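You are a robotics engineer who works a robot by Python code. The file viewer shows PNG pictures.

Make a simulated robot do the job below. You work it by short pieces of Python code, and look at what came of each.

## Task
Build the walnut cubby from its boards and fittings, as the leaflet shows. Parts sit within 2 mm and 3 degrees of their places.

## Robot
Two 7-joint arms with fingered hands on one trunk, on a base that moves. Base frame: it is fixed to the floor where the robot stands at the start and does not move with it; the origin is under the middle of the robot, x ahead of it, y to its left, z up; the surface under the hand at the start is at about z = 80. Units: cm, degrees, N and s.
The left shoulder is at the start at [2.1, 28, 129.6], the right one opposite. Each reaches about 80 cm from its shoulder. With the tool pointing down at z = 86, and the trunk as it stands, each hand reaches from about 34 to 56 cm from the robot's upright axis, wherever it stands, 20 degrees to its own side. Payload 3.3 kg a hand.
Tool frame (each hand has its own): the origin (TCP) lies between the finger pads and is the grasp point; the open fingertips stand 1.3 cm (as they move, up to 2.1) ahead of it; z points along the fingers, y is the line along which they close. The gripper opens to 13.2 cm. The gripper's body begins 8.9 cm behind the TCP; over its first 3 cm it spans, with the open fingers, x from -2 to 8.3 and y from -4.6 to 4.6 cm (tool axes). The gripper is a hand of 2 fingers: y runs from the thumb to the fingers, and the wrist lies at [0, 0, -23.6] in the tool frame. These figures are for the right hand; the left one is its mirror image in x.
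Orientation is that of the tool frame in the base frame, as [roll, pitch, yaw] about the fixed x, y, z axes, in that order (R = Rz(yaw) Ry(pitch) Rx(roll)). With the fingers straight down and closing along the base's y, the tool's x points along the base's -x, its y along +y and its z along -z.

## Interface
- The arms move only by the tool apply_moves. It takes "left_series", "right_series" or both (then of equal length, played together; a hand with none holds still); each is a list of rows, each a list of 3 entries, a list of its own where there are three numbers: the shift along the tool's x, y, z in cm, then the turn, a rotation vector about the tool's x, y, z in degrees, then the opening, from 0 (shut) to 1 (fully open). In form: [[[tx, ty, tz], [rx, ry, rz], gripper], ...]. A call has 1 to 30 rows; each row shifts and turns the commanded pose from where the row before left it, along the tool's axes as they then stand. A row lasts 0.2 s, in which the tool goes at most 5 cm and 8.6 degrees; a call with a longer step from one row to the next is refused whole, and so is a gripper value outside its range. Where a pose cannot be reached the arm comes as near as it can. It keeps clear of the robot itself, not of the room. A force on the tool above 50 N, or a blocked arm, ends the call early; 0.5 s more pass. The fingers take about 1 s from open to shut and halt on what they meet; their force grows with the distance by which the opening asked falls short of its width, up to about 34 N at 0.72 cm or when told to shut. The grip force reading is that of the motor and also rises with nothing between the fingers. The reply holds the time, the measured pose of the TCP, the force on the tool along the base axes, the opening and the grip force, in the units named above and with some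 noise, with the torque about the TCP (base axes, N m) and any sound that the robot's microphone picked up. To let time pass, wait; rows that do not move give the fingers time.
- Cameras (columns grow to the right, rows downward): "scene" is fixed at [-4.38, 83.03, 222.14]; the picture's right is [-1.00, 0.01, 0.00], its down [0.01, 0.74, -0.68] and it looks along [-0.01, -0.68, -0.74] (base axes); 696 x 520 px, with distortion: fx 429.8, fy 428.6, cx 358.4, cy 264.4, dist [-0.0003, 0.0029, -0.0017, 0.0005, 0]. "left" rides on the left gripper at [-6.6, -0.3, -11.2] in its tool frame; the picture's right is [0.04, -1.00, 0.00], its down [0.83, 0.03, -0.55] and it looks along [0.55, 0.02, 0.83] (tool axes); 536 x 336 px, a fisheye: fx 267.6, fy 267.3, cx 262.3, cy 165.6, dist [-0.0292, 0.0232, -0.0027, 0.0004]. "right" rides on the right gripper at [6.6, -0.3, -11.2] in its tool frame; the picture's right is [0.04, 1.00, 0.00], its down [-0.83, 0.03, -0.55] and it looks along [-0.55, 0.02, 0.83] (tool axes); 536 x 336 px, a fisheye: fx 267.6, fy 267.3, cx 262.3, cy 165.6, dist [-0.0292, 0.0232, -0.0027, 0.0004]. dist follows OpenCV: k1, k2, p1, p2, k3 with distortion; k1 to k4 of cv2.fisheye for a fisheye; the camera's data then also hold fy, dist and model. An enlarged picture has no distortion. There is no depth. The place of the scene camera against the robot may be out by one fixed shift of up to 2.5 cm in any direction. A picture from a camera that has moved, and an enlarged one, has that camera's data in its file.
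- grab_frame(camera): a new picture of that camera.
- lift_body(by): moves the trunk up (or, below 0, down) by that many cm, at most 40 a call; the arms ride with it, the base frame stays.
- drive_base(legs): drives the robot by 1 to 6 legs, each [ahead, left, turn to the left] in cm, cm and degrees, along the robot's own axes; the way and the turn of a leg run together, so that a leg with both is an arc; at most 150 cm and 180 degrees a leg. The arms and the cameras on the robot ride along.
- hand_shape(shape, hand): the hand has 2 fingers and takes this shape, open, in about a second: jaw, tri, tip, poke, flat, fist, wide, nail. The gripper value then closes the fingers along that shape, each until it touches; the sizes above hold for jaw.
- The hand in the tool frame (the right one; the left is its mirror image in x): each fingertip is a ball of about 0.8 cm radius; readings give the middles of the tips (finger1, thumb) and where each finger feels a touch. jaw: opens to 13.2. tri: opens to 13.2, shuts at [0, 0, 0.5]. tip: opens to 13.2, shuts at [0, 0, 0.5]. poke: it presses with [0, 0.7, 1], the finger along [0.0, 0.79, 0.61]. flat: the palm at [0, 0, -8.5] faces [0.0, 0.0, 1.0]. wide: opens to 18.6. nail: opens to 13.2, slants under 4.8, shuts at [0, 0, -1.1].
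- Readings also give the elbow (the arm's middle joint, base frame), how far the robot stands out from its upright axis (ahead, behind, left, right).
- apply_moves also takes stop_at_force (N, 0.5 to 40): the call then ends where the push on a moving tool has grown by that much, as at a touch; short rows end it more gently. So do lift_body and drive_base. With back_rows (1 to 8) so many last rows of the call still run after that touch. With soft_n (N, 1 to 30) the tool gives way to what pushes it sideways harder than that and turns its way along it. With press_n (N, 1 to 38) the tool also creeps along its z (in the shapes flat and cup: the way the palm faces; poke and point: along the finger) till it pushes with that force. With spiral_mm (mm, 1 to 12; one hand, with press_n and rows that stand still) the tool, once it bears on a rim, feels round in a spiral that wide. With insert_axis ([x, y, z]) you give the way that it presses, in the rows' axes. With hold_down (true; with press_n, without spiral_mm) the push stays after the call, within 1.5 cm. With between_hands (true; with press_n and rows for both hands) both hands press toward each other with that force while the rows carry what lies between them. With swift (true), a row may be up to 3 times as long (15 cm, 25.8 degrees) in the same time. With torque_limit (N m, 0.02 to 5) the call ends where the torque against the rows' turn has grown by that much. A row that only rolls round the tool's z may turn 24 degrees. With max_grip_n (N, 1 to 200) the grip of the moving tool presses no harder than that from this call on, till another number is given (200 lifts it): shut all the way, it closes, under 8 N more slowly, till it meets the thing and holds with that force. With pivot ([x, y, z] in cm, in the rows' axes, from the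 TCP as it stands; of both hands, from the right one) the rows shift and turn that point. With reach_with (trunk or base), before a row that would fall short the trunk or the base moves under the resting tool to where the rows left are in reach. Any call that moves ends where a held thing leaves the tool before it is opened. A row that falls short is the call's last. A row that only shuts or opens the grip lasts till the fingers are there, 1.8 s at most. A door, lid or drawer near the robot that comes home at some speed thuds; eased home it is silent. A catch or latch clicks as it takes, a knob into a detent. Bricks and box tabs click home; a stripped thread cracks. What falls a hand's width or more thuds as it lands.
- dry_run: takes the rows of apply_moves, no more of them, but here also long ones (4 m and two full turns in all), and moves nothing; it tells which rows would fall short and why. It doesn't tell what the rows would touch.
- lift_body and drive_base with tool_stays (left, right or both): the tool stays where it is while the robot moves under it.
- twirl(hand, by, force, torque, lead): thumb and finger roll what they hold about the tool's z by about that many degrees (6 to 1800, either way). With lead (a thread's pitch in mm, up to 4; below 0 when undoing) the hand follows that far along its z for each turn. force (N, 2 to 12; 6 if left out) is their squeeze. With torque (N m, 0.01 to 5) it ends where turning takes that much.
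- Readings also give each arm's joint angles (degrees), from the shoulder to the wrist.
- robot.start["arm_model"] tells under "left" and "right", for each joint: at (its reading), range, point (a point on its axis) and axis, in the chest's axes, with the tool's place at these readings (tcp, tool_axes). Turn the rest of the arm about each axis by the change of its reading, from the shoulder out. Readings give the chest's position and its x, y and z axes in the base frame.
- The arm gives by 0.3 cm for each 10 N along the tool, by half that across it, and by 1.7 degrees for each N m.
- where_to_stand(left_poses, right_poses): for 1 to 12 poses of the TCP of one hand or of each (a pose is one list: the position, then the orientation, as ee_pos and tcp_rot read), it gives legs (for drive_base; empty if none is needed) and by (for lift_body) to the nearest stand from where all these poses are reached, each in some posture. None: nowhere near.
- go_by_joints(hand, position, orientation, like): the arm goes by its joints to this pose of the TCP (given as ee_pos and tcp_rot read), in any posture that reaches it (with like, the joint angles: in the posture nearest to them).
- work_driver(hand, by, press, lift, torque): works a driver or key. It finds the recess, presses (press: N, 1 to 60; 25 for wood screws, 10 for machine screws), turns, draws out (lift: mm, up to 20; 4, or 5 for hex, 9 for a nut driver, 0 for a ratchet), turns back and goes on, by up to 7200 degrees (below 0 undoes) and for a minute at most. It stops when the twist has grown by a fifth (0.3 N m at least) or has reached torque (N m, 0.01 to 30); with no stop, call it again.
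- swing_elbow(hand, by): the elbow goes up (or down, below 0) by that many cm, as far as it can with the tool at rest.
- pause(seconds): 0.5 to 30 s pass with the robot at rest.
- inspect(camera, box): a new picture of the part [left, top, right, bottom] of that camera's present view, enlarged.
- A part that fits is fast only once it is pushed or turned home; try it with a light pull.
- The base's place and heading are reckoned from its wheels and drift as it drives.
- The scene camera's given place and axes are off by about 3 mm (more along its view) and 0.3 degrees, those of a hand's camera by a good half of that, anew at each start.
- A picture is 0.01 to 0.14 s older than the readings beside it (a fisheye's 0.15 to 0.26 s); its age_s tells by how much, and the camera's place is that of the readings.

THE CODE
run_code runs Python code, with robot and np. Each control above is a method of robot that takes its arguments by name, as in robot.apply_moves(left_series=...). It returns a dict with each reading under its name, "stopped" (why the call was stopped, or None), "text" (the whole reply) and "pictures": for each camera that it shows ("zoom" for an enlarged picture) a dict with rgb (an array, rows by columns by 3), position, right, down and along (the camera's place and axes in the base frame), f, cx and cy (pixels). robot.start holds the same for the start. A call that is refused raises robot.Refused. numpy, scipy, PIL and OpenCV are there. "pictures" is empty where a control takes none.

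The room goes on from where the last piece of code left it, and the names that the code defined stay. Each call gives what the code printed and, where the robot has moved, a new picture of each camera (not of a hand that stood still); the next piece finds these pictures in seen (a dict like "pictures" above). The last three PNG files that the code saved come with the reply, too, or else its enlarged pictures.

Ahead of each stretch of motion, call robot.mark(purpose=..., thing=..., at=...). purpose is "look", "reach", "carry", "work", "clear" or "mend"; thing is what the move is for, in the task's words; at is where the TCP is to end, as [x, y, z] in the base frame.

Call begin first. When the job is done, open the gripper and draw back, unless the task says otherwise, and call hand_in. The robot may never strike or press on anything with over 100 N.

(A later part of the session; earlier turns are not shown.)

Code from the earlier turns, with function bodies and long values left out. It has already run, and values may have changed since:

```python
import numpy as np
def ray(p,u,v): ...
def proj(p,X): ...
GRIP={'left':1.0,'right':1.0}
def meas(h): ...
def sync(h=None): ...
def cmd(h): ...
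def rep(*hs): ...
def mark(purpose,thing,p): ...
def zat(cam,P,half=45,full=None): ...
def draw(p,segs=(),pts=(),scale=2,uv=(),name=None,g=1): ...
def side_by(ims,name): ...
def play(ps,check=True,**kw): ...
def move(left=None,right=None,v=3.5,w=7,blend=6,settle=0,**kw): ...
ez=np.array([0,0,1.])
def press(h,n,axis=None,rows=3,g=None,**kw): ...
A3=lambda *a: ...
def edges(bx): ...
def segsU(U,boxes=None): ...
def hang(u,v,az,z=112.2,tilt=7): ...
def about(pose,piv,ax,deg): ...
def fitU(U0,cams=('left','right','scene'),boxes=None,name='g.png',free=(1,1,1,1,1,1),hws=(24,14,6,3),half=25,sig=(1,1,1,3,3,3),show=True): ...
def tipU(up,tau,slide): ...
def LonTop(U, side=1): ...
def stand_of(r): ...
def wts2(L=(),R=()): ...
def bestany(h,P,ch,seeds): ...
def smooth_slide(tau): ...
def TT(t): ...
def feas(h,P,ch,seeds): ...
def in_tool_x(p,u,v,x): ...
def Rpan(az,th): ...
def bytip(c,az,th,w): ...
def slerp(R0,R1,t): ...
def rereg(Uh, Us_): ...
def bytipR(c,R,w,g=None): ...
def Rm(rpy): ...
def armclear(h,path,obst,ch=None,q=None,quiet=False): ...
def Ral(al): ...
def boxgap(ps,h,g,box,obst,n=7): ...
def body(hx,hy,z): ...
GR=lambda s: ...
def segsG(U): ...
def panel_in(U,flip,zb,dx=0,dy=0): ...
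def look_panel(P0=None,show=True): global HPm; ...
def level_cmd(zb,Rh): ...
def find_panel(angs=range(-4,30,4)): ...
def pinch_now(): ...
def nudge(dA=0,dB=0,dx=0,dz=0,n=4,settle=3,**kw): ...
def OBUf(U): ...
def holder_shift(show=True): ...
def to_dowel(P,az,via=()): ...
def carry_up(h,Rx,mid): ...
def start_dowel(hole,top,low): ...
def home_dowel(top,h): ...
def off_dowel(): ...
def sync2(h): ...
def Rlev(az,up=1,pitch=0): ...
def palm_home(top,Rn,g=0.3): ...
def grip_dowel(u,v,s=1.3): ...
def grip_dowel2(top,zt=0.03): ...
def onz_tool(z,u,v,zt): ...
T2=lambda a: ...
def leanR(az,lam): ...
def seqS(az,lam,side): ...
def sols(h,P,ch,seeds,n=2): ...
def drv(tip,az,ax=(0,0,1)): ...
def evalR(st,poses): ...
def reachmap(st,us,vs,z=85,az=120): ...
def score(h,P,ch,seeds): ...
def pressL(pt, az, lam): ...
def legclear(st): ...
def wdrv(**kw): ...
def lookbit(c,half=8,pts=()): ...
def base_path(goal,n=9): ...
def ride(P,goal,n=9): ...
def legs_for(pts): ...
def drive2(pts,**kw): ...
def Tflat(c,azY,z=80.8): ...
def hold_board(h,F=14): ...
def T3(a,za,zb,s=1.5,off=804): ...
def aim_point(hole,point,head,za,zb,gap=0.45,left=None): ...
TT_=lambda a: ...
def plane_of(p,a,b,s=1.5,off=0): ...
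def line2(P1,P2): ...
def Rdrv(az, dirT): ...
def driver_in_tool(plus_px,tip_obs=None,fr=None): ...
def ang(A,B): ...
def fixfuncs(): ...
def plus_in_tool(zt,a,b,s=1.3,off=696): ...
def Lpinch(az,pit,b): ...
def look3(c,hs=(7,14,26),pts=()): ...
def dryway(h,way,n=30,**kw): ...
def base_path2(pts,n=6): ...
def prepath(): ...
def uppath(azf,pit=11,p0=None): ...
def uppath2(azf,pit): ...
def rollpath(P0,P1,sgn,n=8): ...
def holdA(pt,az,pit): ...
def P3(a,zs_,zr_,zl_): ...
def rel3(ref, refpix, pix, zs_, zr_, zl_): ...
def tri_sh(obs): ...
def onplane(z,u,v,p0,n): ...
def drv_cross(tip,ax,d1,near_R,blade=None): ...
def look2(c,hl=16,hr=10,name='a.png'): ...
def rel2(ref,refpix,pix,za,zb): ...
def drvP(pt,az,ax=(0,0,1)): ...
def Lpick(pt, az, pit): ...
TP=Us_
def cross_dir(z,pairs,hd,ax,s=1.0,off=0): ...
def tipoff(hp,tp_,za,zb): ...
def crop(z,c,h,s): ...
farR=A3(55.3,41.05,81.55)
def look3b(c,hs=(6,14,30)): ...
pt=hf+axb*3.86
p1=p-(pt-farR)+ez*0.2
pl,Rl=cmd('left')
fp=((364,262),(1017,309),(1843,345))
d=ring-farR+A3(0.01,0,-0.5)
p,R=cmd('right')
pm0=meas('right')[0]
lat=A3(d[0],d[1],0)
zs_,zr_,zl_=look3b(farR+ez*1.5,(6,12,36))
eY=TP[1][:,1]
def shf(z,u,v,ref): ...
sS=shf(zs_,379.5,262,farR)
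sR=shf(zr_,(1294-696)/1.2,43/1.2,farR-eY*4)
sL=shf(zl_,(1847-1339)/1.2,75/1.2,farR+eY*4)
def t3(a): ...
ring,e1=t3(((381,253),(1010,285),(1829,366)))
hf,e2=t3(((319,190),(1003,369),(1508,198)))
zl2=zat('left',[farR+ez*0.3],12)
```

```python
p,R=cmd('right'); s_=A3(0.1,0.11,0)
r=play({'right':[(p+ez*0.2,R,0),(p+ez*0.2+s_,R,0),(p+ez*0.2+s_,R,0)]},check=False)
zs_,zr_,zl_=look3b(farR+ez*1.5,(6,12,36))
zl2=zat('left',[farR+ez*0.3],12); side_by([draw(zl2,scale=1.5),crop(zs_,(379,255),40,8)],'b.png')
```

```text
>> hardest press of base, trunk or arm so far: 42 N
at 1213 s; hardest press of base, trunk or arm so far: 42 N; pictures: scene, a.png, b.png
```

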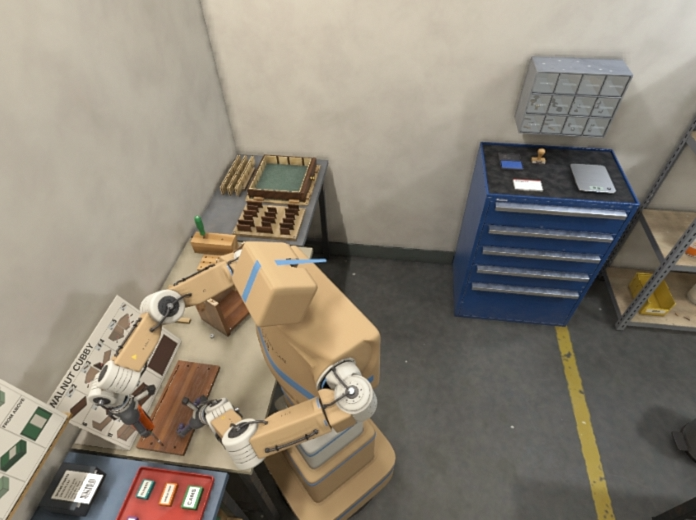

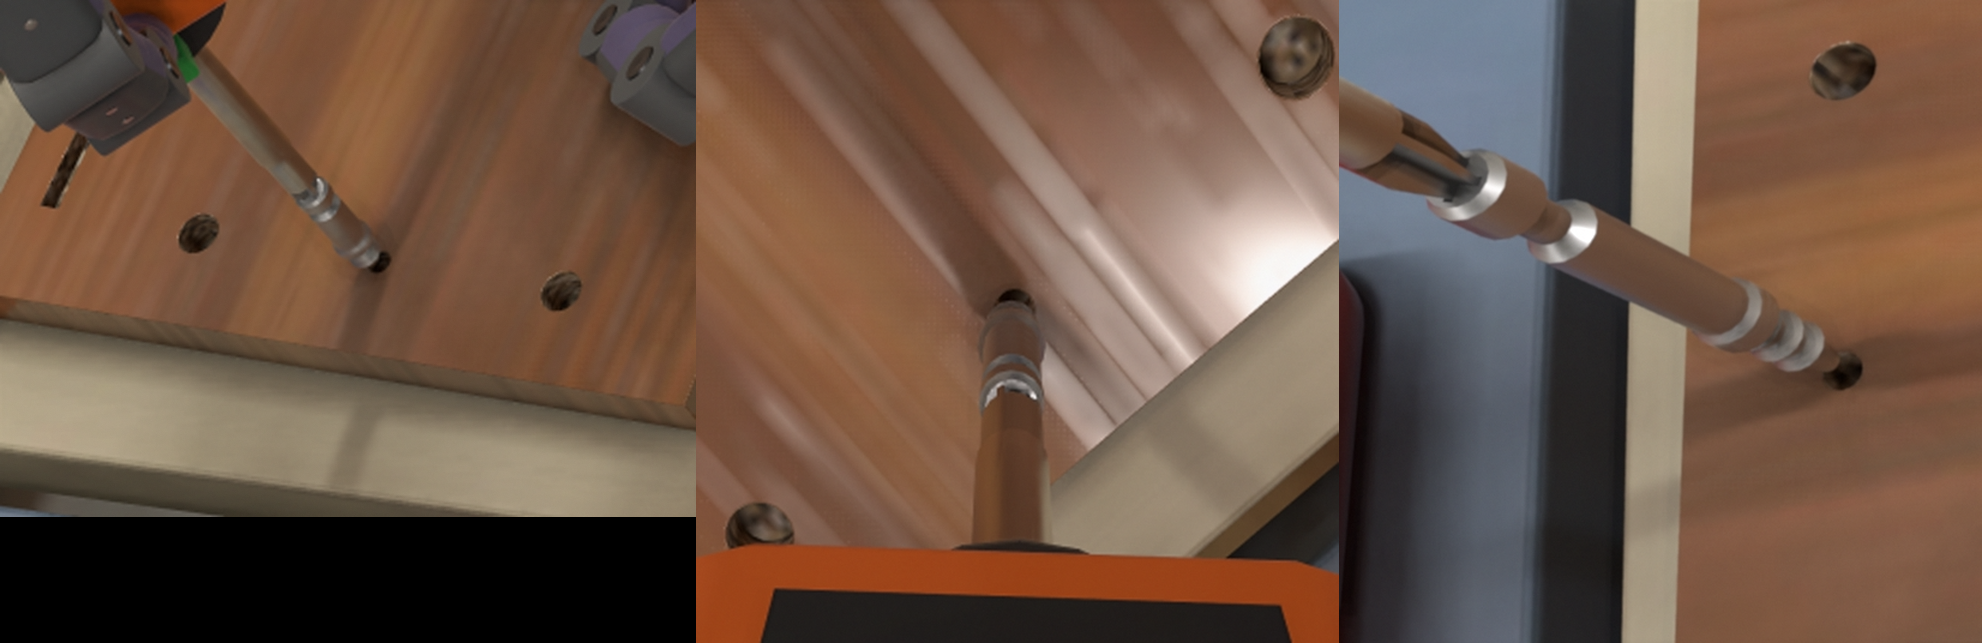

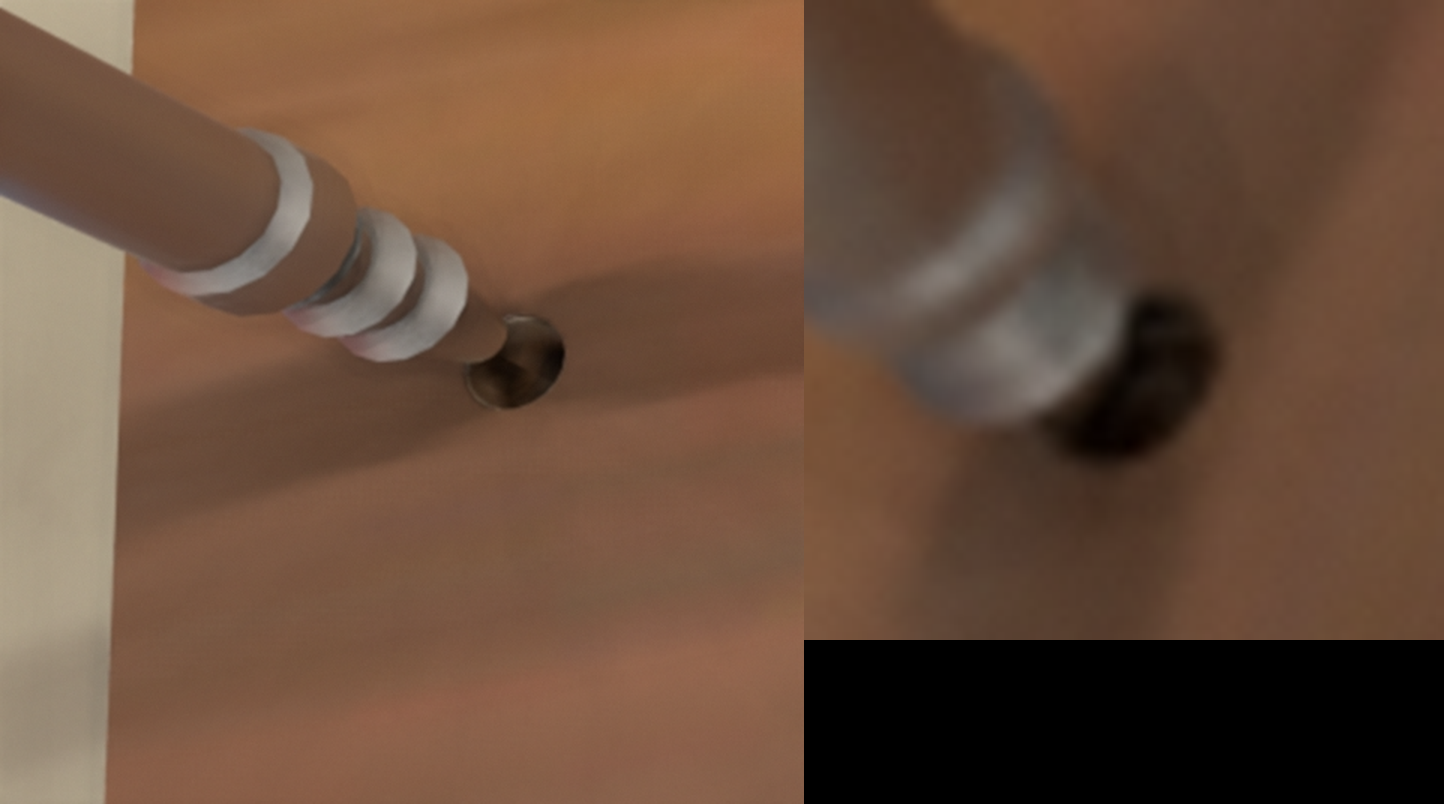

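```python
fp=((379,262),(1014,307),(1843,370))
ring,e1=rel3(farR,fp,((366,254),(1011,324),(1797,343)),zs_,zr_,zl_); print(ring-farR,e1)
d=ring-farR; lat=A3(d[0]-0.06,d[1]-0.05,0); print(lat)
p,R=cmd('right')
r=move(right=[(p-lat-ez*0.1,R,0),(p-lat-ez*0.9,R,0)],v=0.1,blend=0.05,stop_at_force=3); rep('right')
zs_,zr_,zl_=look3b(farR+ez*1.5,(6,12,36))
zl2=zat('left',[farR+ez*0.3],12); side_by([draw(zl2,scale=1.5),crop(zs_,(379,255),40,8)],'b.png')
```

```text
[0.07 0.04 0.58] [0.02, 0.02, 0.02]
[ 0.01 -0.01  0.  ]
>> hardest press of base, trunk or arm so far: 42 N
>> stopped in row 10 (right hand): the force on the tool changed by as much as was asked; the commanded pose now lies on the row's line, as far along as the tool got
R p [55.5  40.96 97.9 ] z [-0.01, -0.02, -1.0] y [-0.706, 0.708, -0.007] | lag [0. 0. 0.] [0. 0. 0.] | F [-1.  -0.1 -1.4] M [ 0.02  0.01 -0.03] open 3.64 grip 34.6 q [ 111   -9 -135   46  -68   47   56]
t 1215.5 stand [  9.78  15.23  44.22 122.55] stopped stopped in row 10 (right hand): the force on the tool changed by as much as was asked; the commanded pose now lies on the row's line, as far along as the tool got
at 1216 s; hardest press of base, trunk or arm so far: 42 N; pictures: scene, right, a.png, b.png
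```

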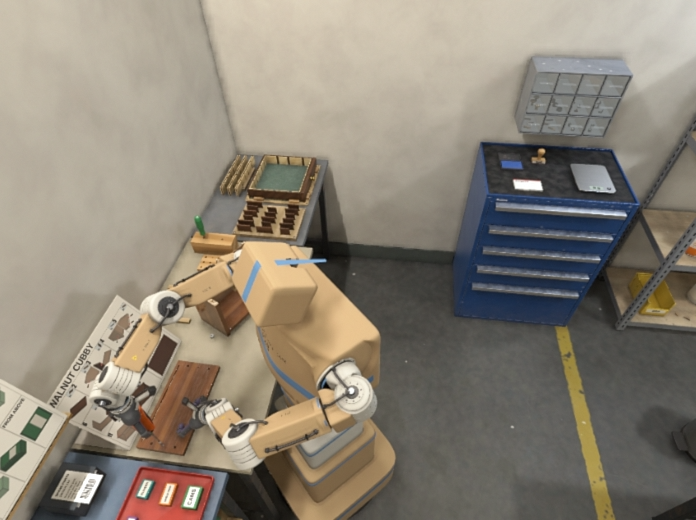

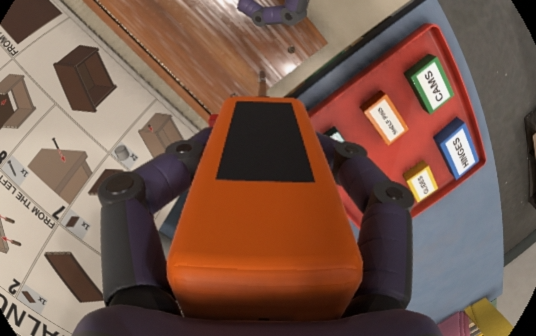

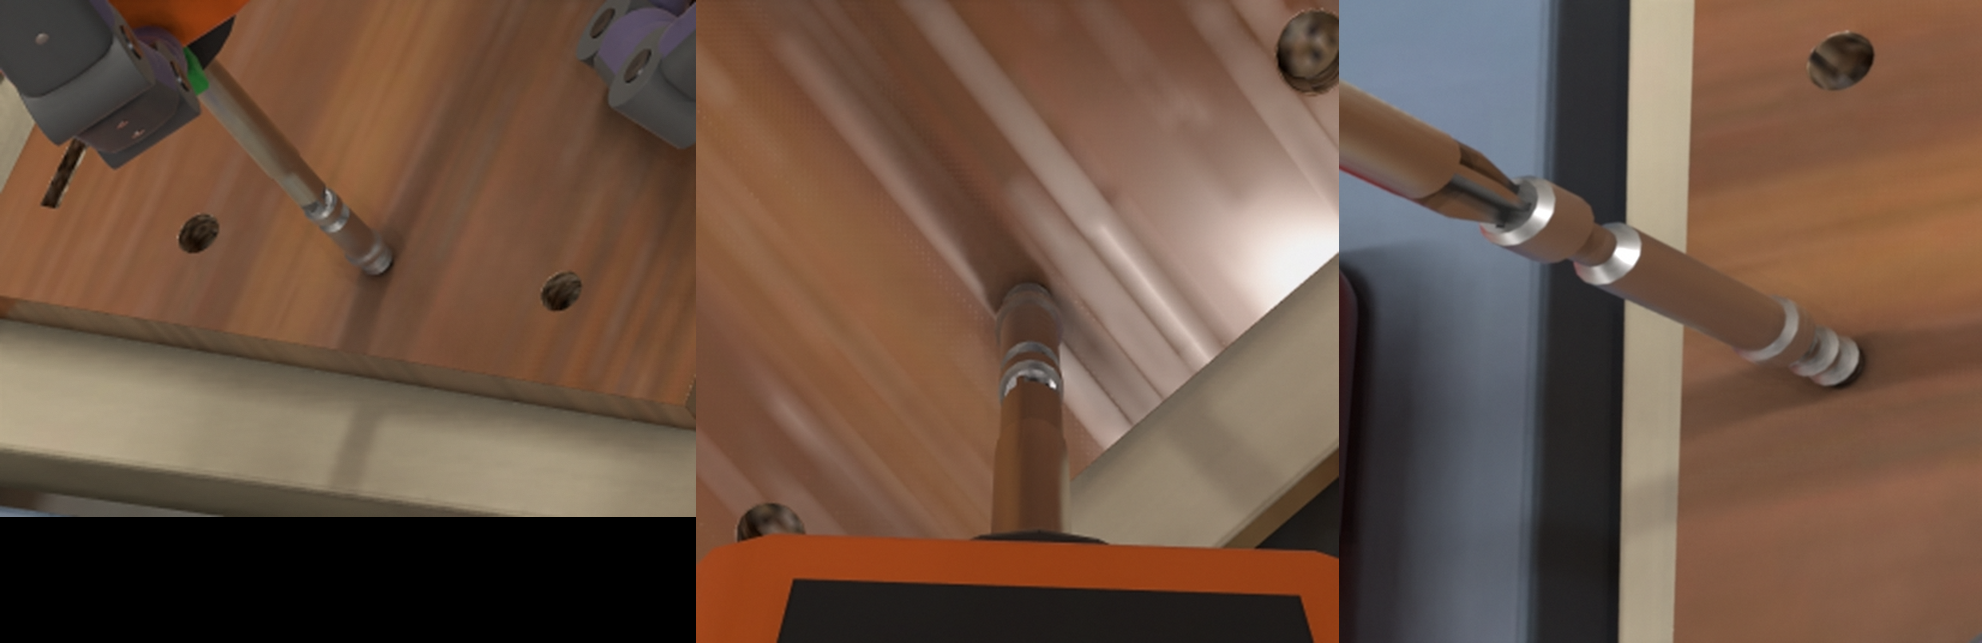

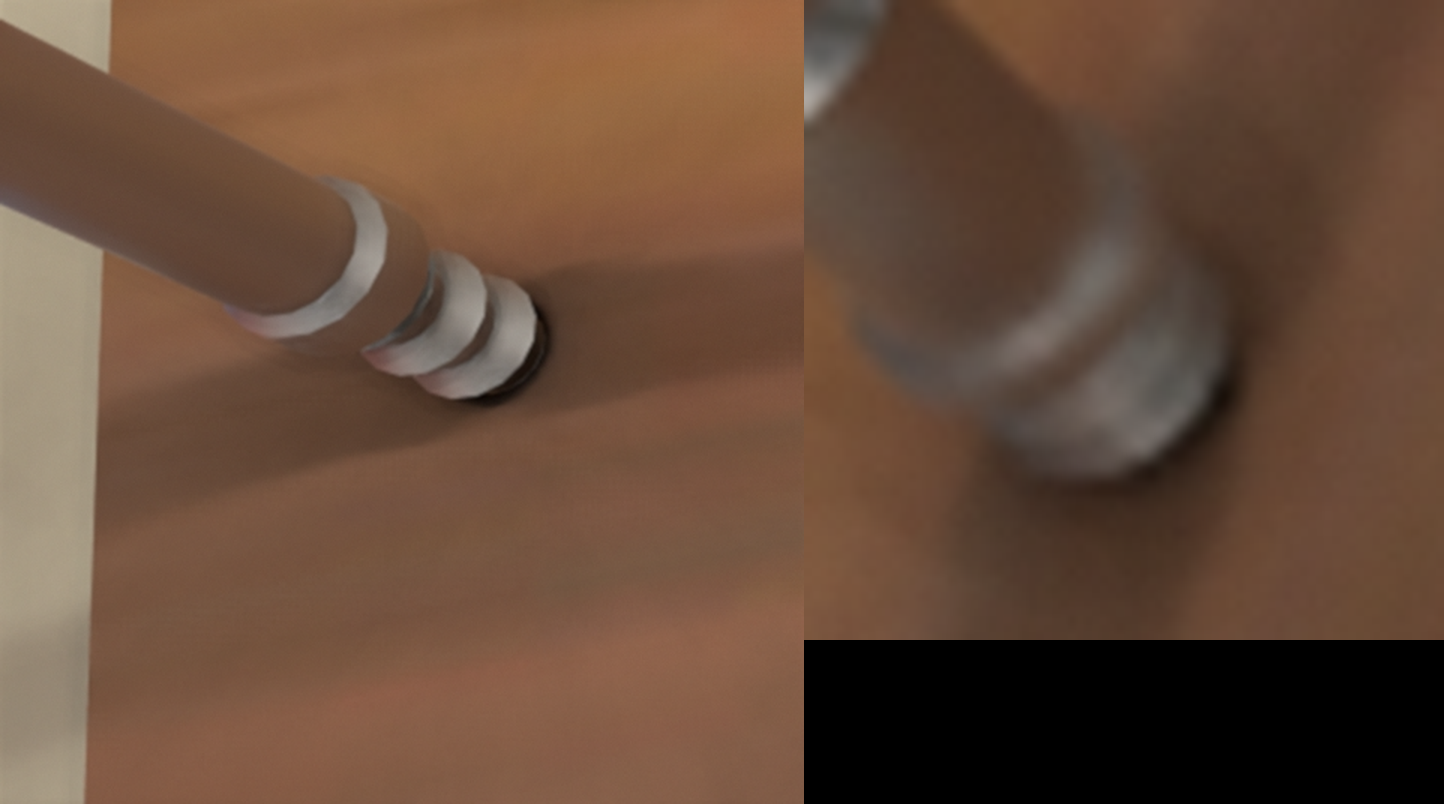

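```python
p,R=cmd('right'); pm0=meas('right')[0]
mark('work','cam bolt',p-ez*1.0)
r=move(right=[(p-ez*0.55,R,0)],v=0.07,stop_at_force=15); rep(); print(meas('right')[0]-pm0)
zs_,zr_,zl_=look3b(farR+ez*1.5,(6,12,36))
```

```text
>> hardest press of base, trunk or arm so far: 42 N
L p [51.47 30.99 81.86] z [0.731, -0.156, -0.664] y [0.207, 0.978, -0.001] | lag [-0.    0.02  0.23] [-0.  -0.1  0.1] | F [-0.4  0.7 -0.4] M [-0.    0.01 -0.01] open 5.06 grip 0.0 q [  79  -16 -129   73  -10  -27 -155]
R p [55.48 40.99 97.77] z [-0.007, -0.02, -1.0] y [-0.708, 0.707, -0.009] | lag [-0.01  0.03  0.42] [-0.  -0.1  0.1] | F [ 0.3 -0.1  8.2] M [-0.05 -0.03  0.12] open 3.67 grip 33.9 q [ 110   -9 -134   46  -68   46   56]
t 1217.7 stand [  9.78  15.23  44.22 122.56] stopped None
[-0.01  0.03 -0.13]
at 1219 s; hardest press of base, trunk or arm so far: 42 N; pictures: scene, a.png
```

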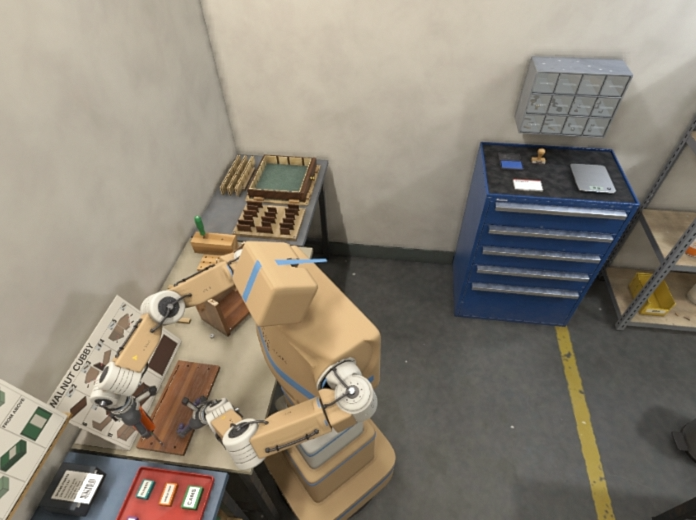

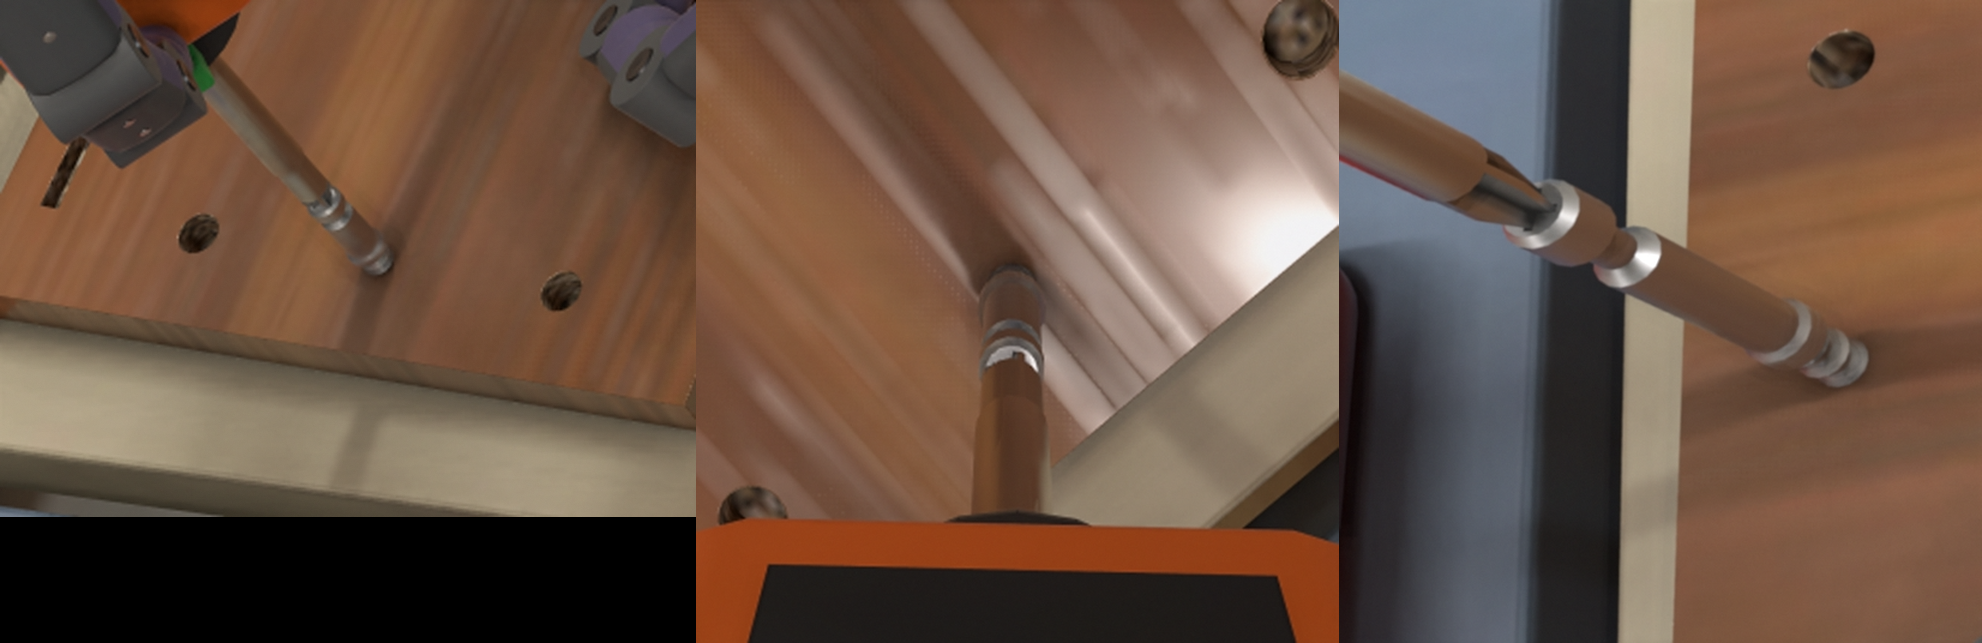

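```python
sync('left'); pl,Rl=cmd('left')
r=play({'left':[(pl-ez*d_,Rl,GRIP['left']) for d_ in(0.25,0.5)]},check=False); rep()
r=press('right',15,rows=6); rep()
zs_,zr_,zl_=look3b(farR+ez*1.5,(6,12,36))
```

```text
>> hardest press of base, trunk or arm so far: 42 N
L p [51.58 30.99 81.87] z [0.737, -0.154, -0.659] y [0.204, 0.979, 0.0] | lag [0.11 0.   0.51] [-0.  -0.4  0.2] | F [ 1.2 -0.2 10.3] M [ 0.14  0.04 -0.03] open 4.99 grip 0.2 q [  78  -16 -129   72   -9  -28 -156]
R p [55.47 40.97 97.69] z [-0.006, -0.019, -1.0] y [-0.709, 0.705, -0.009] | lag [-0.02  0.02  0.34] [ 0.1 -0.2  0.2] | F [ 0.3 -0.6  7.6] M [-0.07 -0.07  0.16] open 3.67 grip 33.8 q [ 110   -9 -135   46  -68   46   56]
t 1223.2 stand [  9.78  15.23  44.22 122.57] stopped None
>> hardest press of base, trunk or arm so far: 42 N
pressed [-0.07 -0.03 -0.05] mean [0.31, -0.48, 9.75]
L p [51.52 31.11 81.99] z [0.736, -0.155, -0.659] y [0.205, 0.979, -0.001] | lag [0.05 0.13 0.63] [-0.1 -0.4  0.1] | F [-0.6  0.3 12.1] M [ 0.06  0.03 -0.03] open 5.06 grip 0.0 q [  79  -16 -129   72   -9  -27 -155]
R p [55.41 40.95 97.64] z [-0.006, -0.019, -1.0] y [-0.71, 0.704, -0.009] | lag [0. 0. 0.] [0. 0. 0.] | F [ 0.9 -1.  10.5] M [-0.04 -0.06  0.19] open 3.67 grip 34.2 q [ 110   -9 -135   46  -67   46   56]
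t 1224.7 stand [  9.78  15.23  44.22 122.64] stopped None
at 1226 s; hardest press of base, trunk or arm so far: 42 N; pictures: scene, a.png
```

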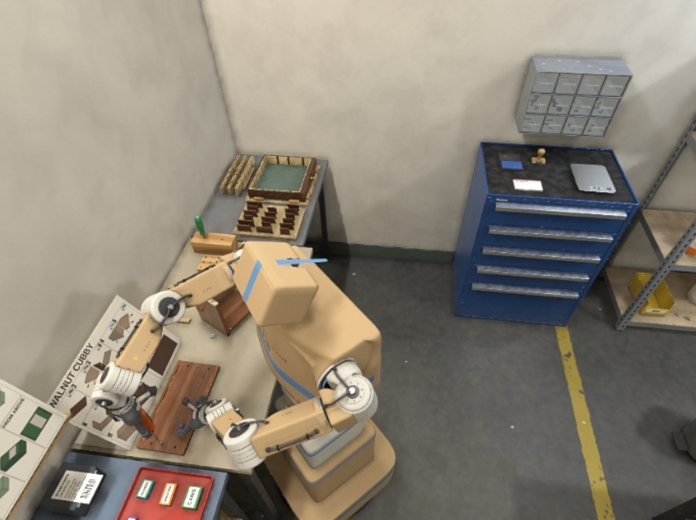

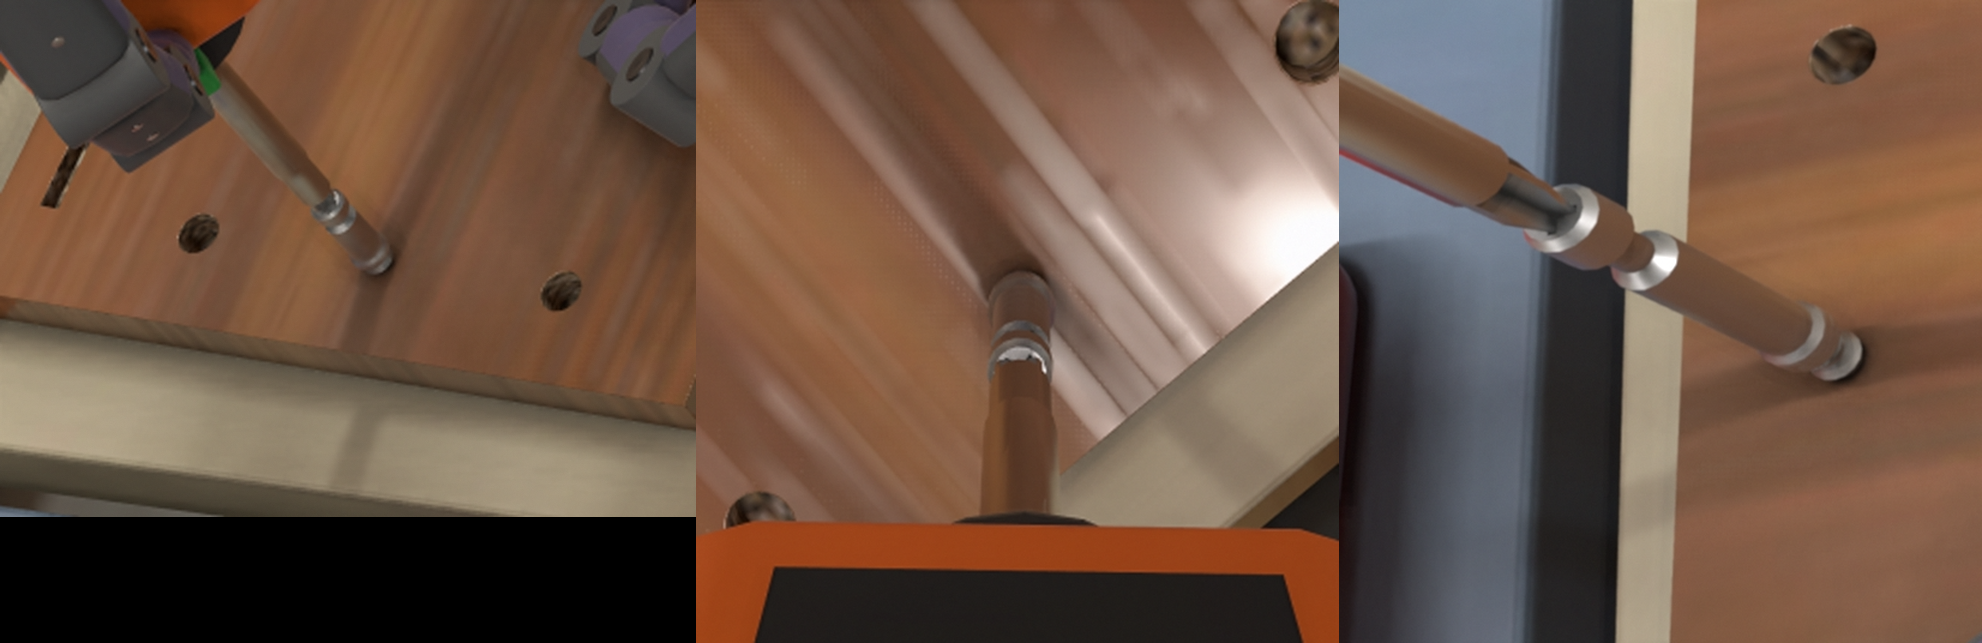

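```python
r=press('right',20,rows=12); rep()
zs_,zr_,zl_=look3b(farR+ez*1.5,(6,12,36))
```

```text
>> hardest press of base, trunk or arm so far: 42 N
pressed [ 0.04  0.03 -0.46] mean [0.5, -0.51, 14.82]
L p [51.54 31.12 81.97] z [0.737, -0.154, -0.659] y [0.204, 0.979, 0.0] | lag [0.06 0.14 0.61] [-0.  -0.4  0.2] | F [-0.2 -0.3 12. ] M [ 0.1   0.03 -0.06] open 5.06 grip 0.1 q [  78  -16 -129   72   -9  -27 -155]
R p [55.44 40.98 97.18] z [-0.002, -0.02, -1.0] y [-0.712, 0.702, -0.012] | lag [0. 0. 0.] [0. 0. 0.] | F [ 1.8 -0.8 15.5] M [-0.13 -0.1   0.34] open 3.69 grip 34.0 q [ 109  -10 -135   46  -67   46   56]
t 1228.4 stand [  9.78  15.23  44.22 122.64] stopped None
at 1229 s; hardest press of base, trunk or arm so far: 42 N; pictures: scene, right, a.png
```

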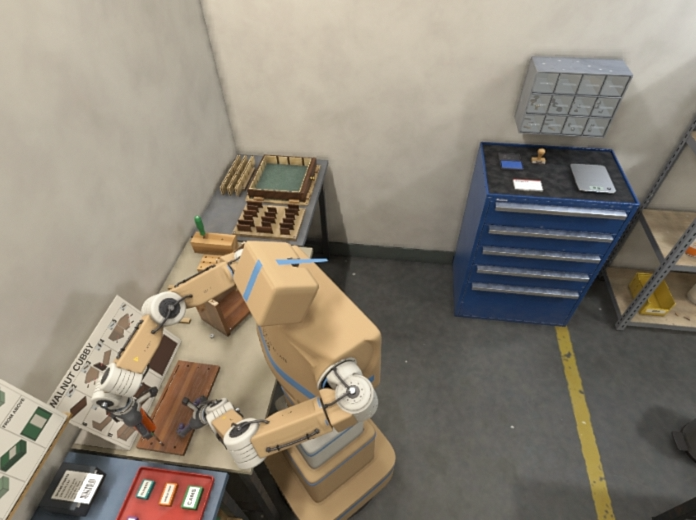

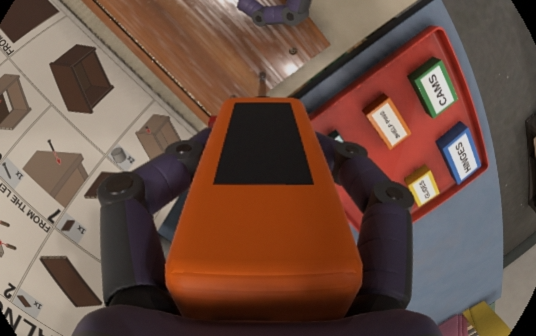

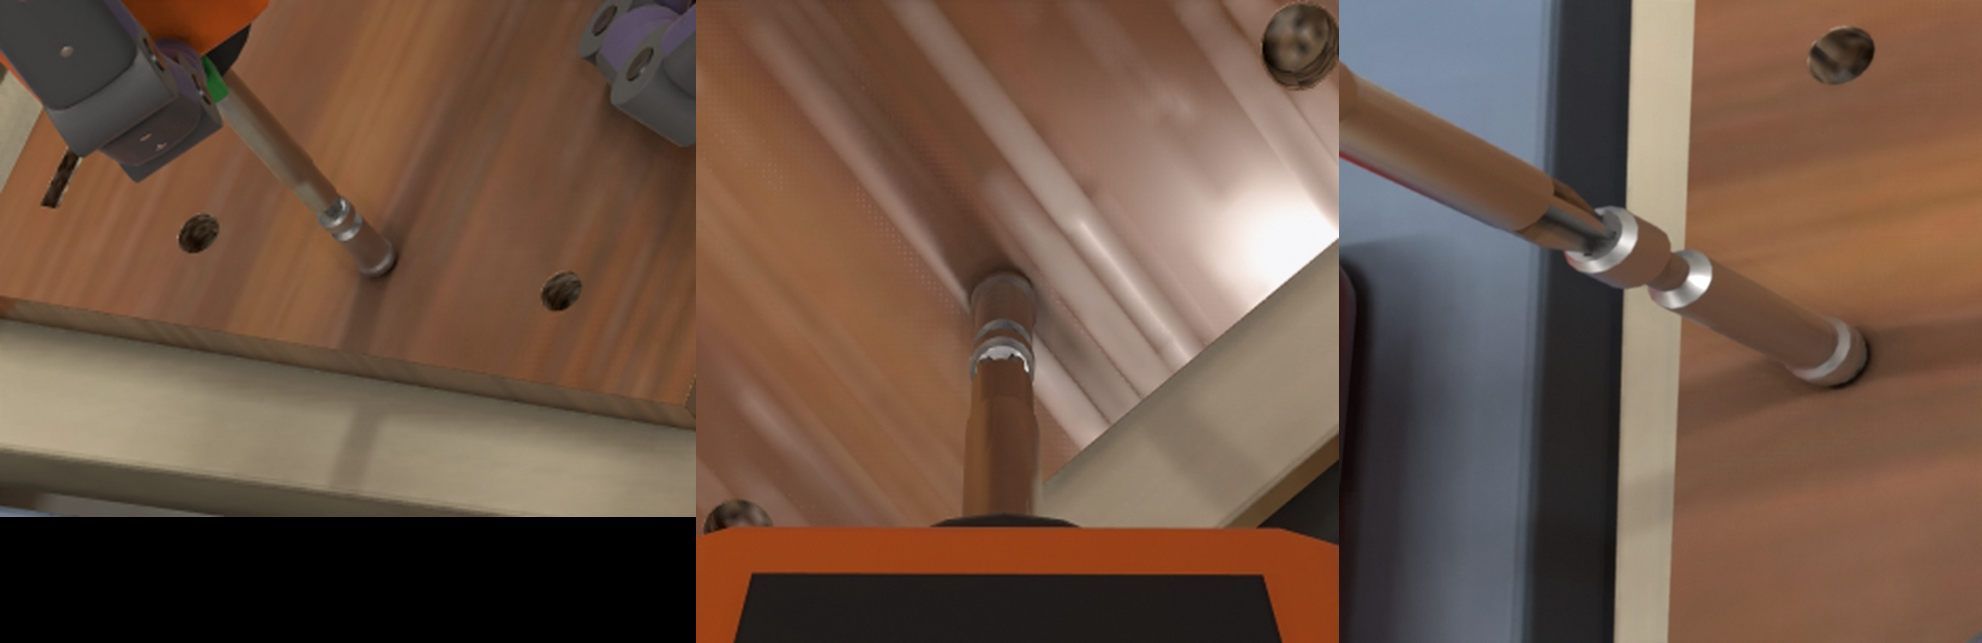

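```python
r=press('right',20,rows=4); rep('right')
zl2=zat('left',[farR+ez*1.2],26); draw(zl2,scale=1.5,name='b.png')
```

```text
>> hardest press of base, trunk or arm so far: 42 N
pressed [-0.07  0.02 -0.14] mean [0.97, -0.62, 15.98]
R p [55.37 41.   97.04] z [-0.004, -0.019, -1.0] y [-0.714, 0.7, -0.01] | lag [0. 0. 0.] [0. 0. 0.] | F [ 0.4 -0.1 17. ] M [-0.02 -0.13  0.38] open 3.69 grip 34.3 q [ 109   -9 -134   46  -67   45   56]
t 1230.6 stand [  9.78  15.23  44.22 122.64] stopped None
at 1231 s; hardest press of base, trunk or arm so far: 42 N; pictures: scene, b.png
```

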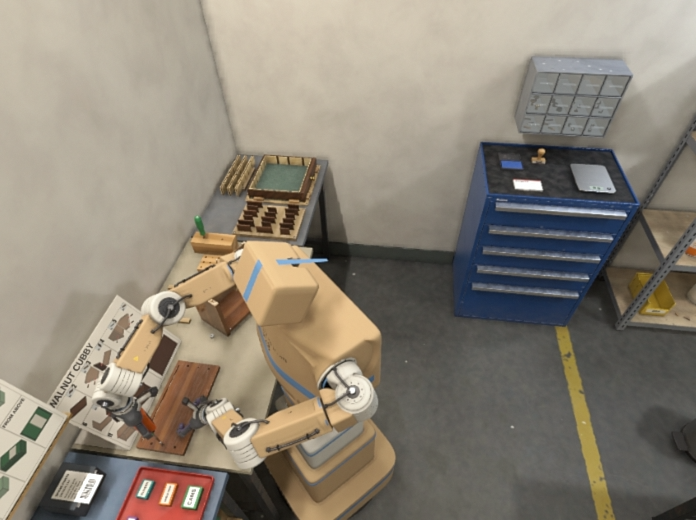

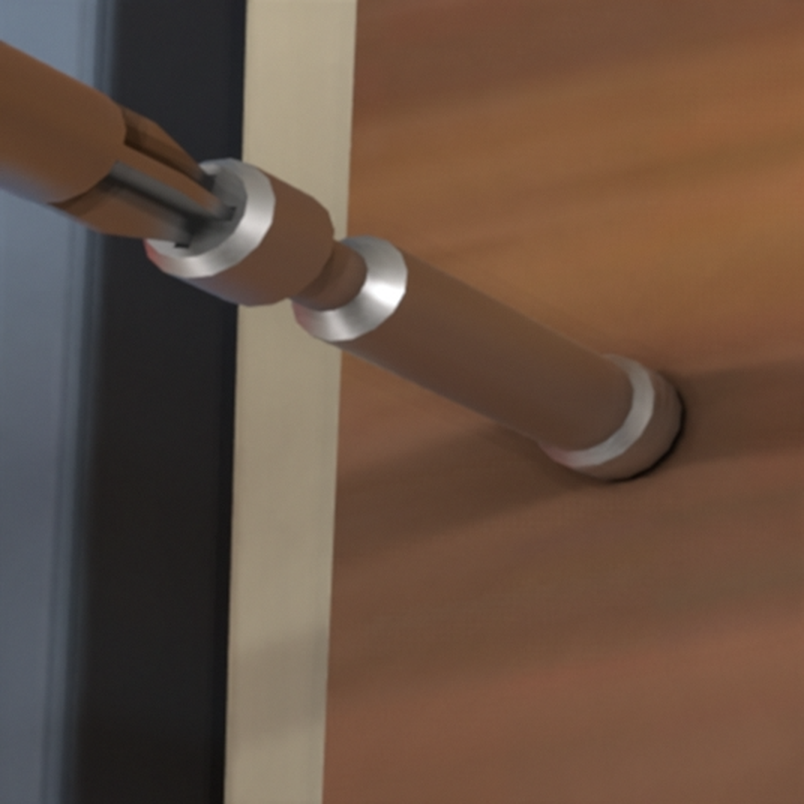

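```python
r=press('right',20,rows=5); rep('right')
zl2=zat('left',[farR+ez*1.2],26); draw(zl2,scale=1.5,name='b.png')
```

```text
>> hardest press of base, trunk or arm so far: 42 N
pressed [ 0.13 -0.05 -0.05] mean [0.69, -0.44, 16.68]
R p [55.5  40.96 96.99] z [-0.004, -0.019, -1.0] y [-0.714, 0.7, -0.01] | lag [0. 0. 0.] [0. 0. 0.] | F [ 0.2 -1.9 17.5] M [-0.09 -0.1   0.42] open 3.69 grip 34.4 q [ 109   -9 -135   46  -67   46   56]
t 1234.0 stand [  9.78  15.23  44.22 122.64] stopped None
at 1234 s; hardest press of base, trunk or arm so far: 42 N; pictures: scene, b.png
```

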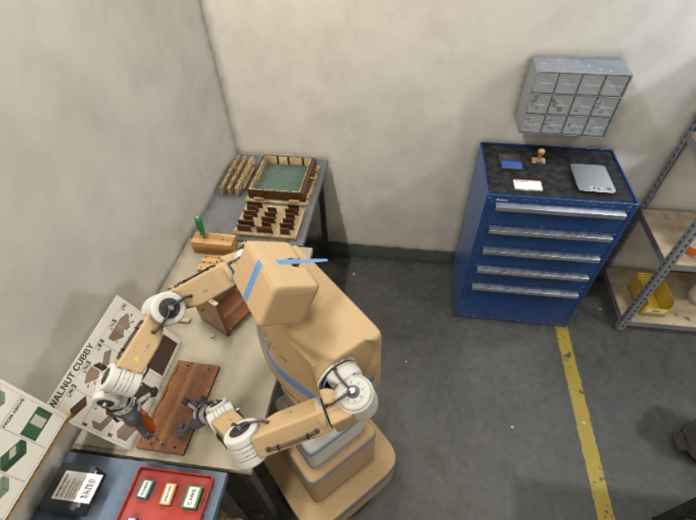

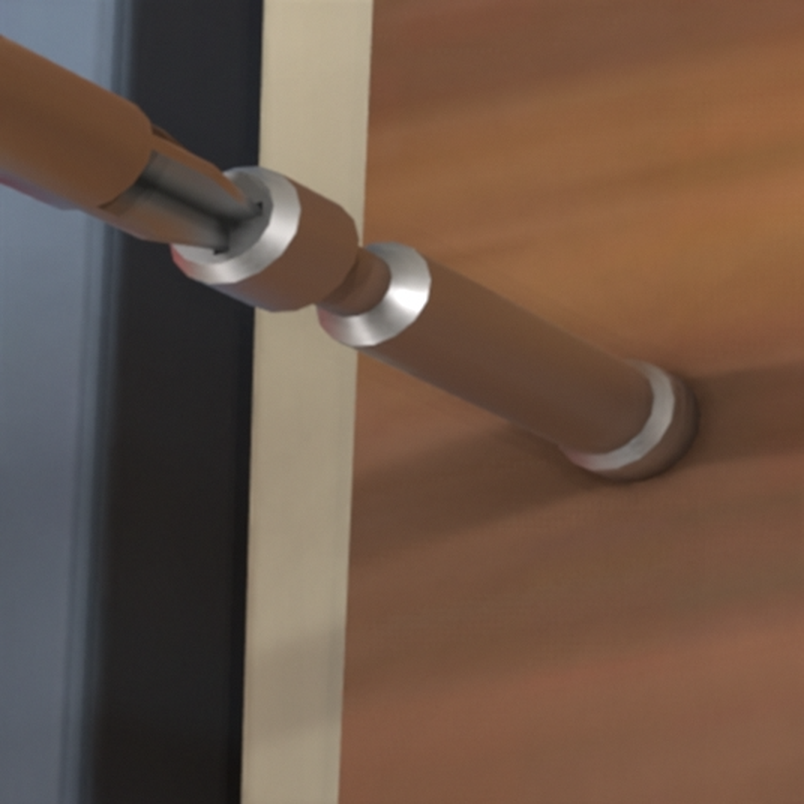

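```python
r_=robot.grab_frame(camera='left'); print([l for l in r_['text'].split('\n') if 'right_ft' in l or 'right_wrist' in l or 'clock' in l or 'heard' in l])
zs_,zr_,zl_=look3b(farR+ez*1.5,(6,12,36))
```

```text
[]
at 1234 s; hardest press of base, trunk or arm so far: 42 N; pictures: a.png
```

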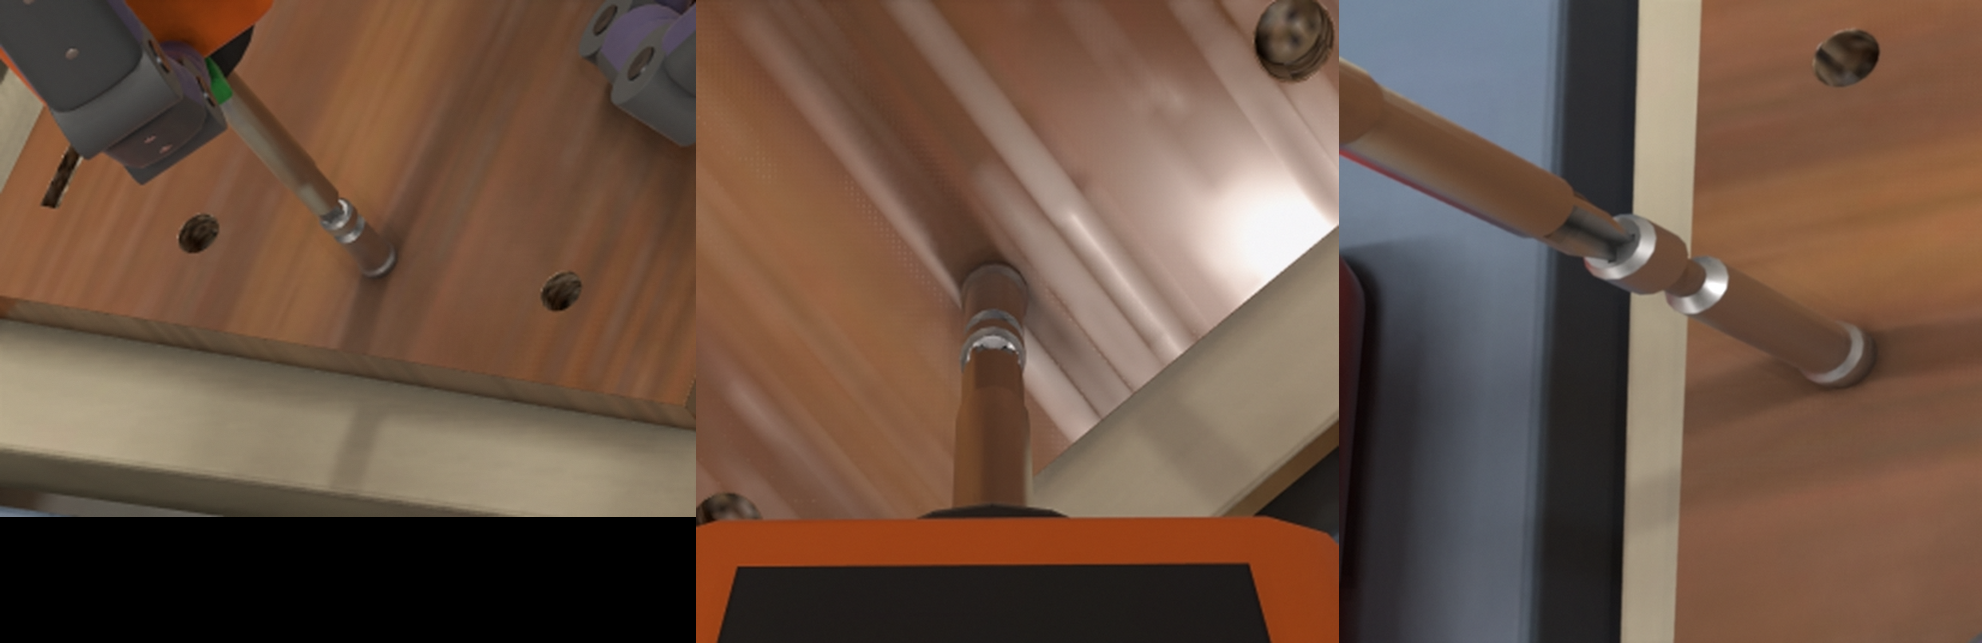

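```python
sS=shf(zs_,379.5,262,farR); sR=shf(zr_,(1292-696)/1.2,39/1.2,farR-eY*4); sL=shf(zl_,(1846-1339)/1.2,57/1.2,farR+eY*4)
hf,e2=t3(((339,213),(993,357),(1616,247))); cb,e3=t3(((379,262),(995,295),(1846,362))); print(hf-farR,e2,cb-farR,e3,np.linalg.norm(hf-cb))
```

```text
[-0.08 -0.04  2.71] [0.02, 0.04, 0.02] [-0.04 -0.01 -0.  ] [0.04, 0.03, 0.04] 2.7164607269770755
at 1234 s; hardest press of base, trunk or arm so far: 42 N; pictures: none, as the robot has not moved
```

```python
r=press('right',25,rows=3); rep('right')
zl2=zat('left',[farR+ez*1.2],26); draw(zl2,scale=1.5,name='b.png')
```

```text
>> hardest press of base, trunk or arm so far: 42 N
pressed [-0.    0.01 -0.03] mean [1.05, -0.6, 19.68]
R p [55.49 40.97 96.96] z [-0.003, -0.019, -1.0] y [-0.716, 0.698, -0.01] | lag [0. 0. 0.] [0. 0. 0.] | F [ 1.4 -0.6 22.2] M [-0.11 -0.11  0.55] open 3.69 grip 33.7 q [ 109   -9 -135   46  -67   46   56]
t 1234.8 stand [  9.78  15.23  44.22 122.61] stopped None
at 1235 s; hardest press of base, trunk or arm so far: 42 N; pictures: scene, b.png
```

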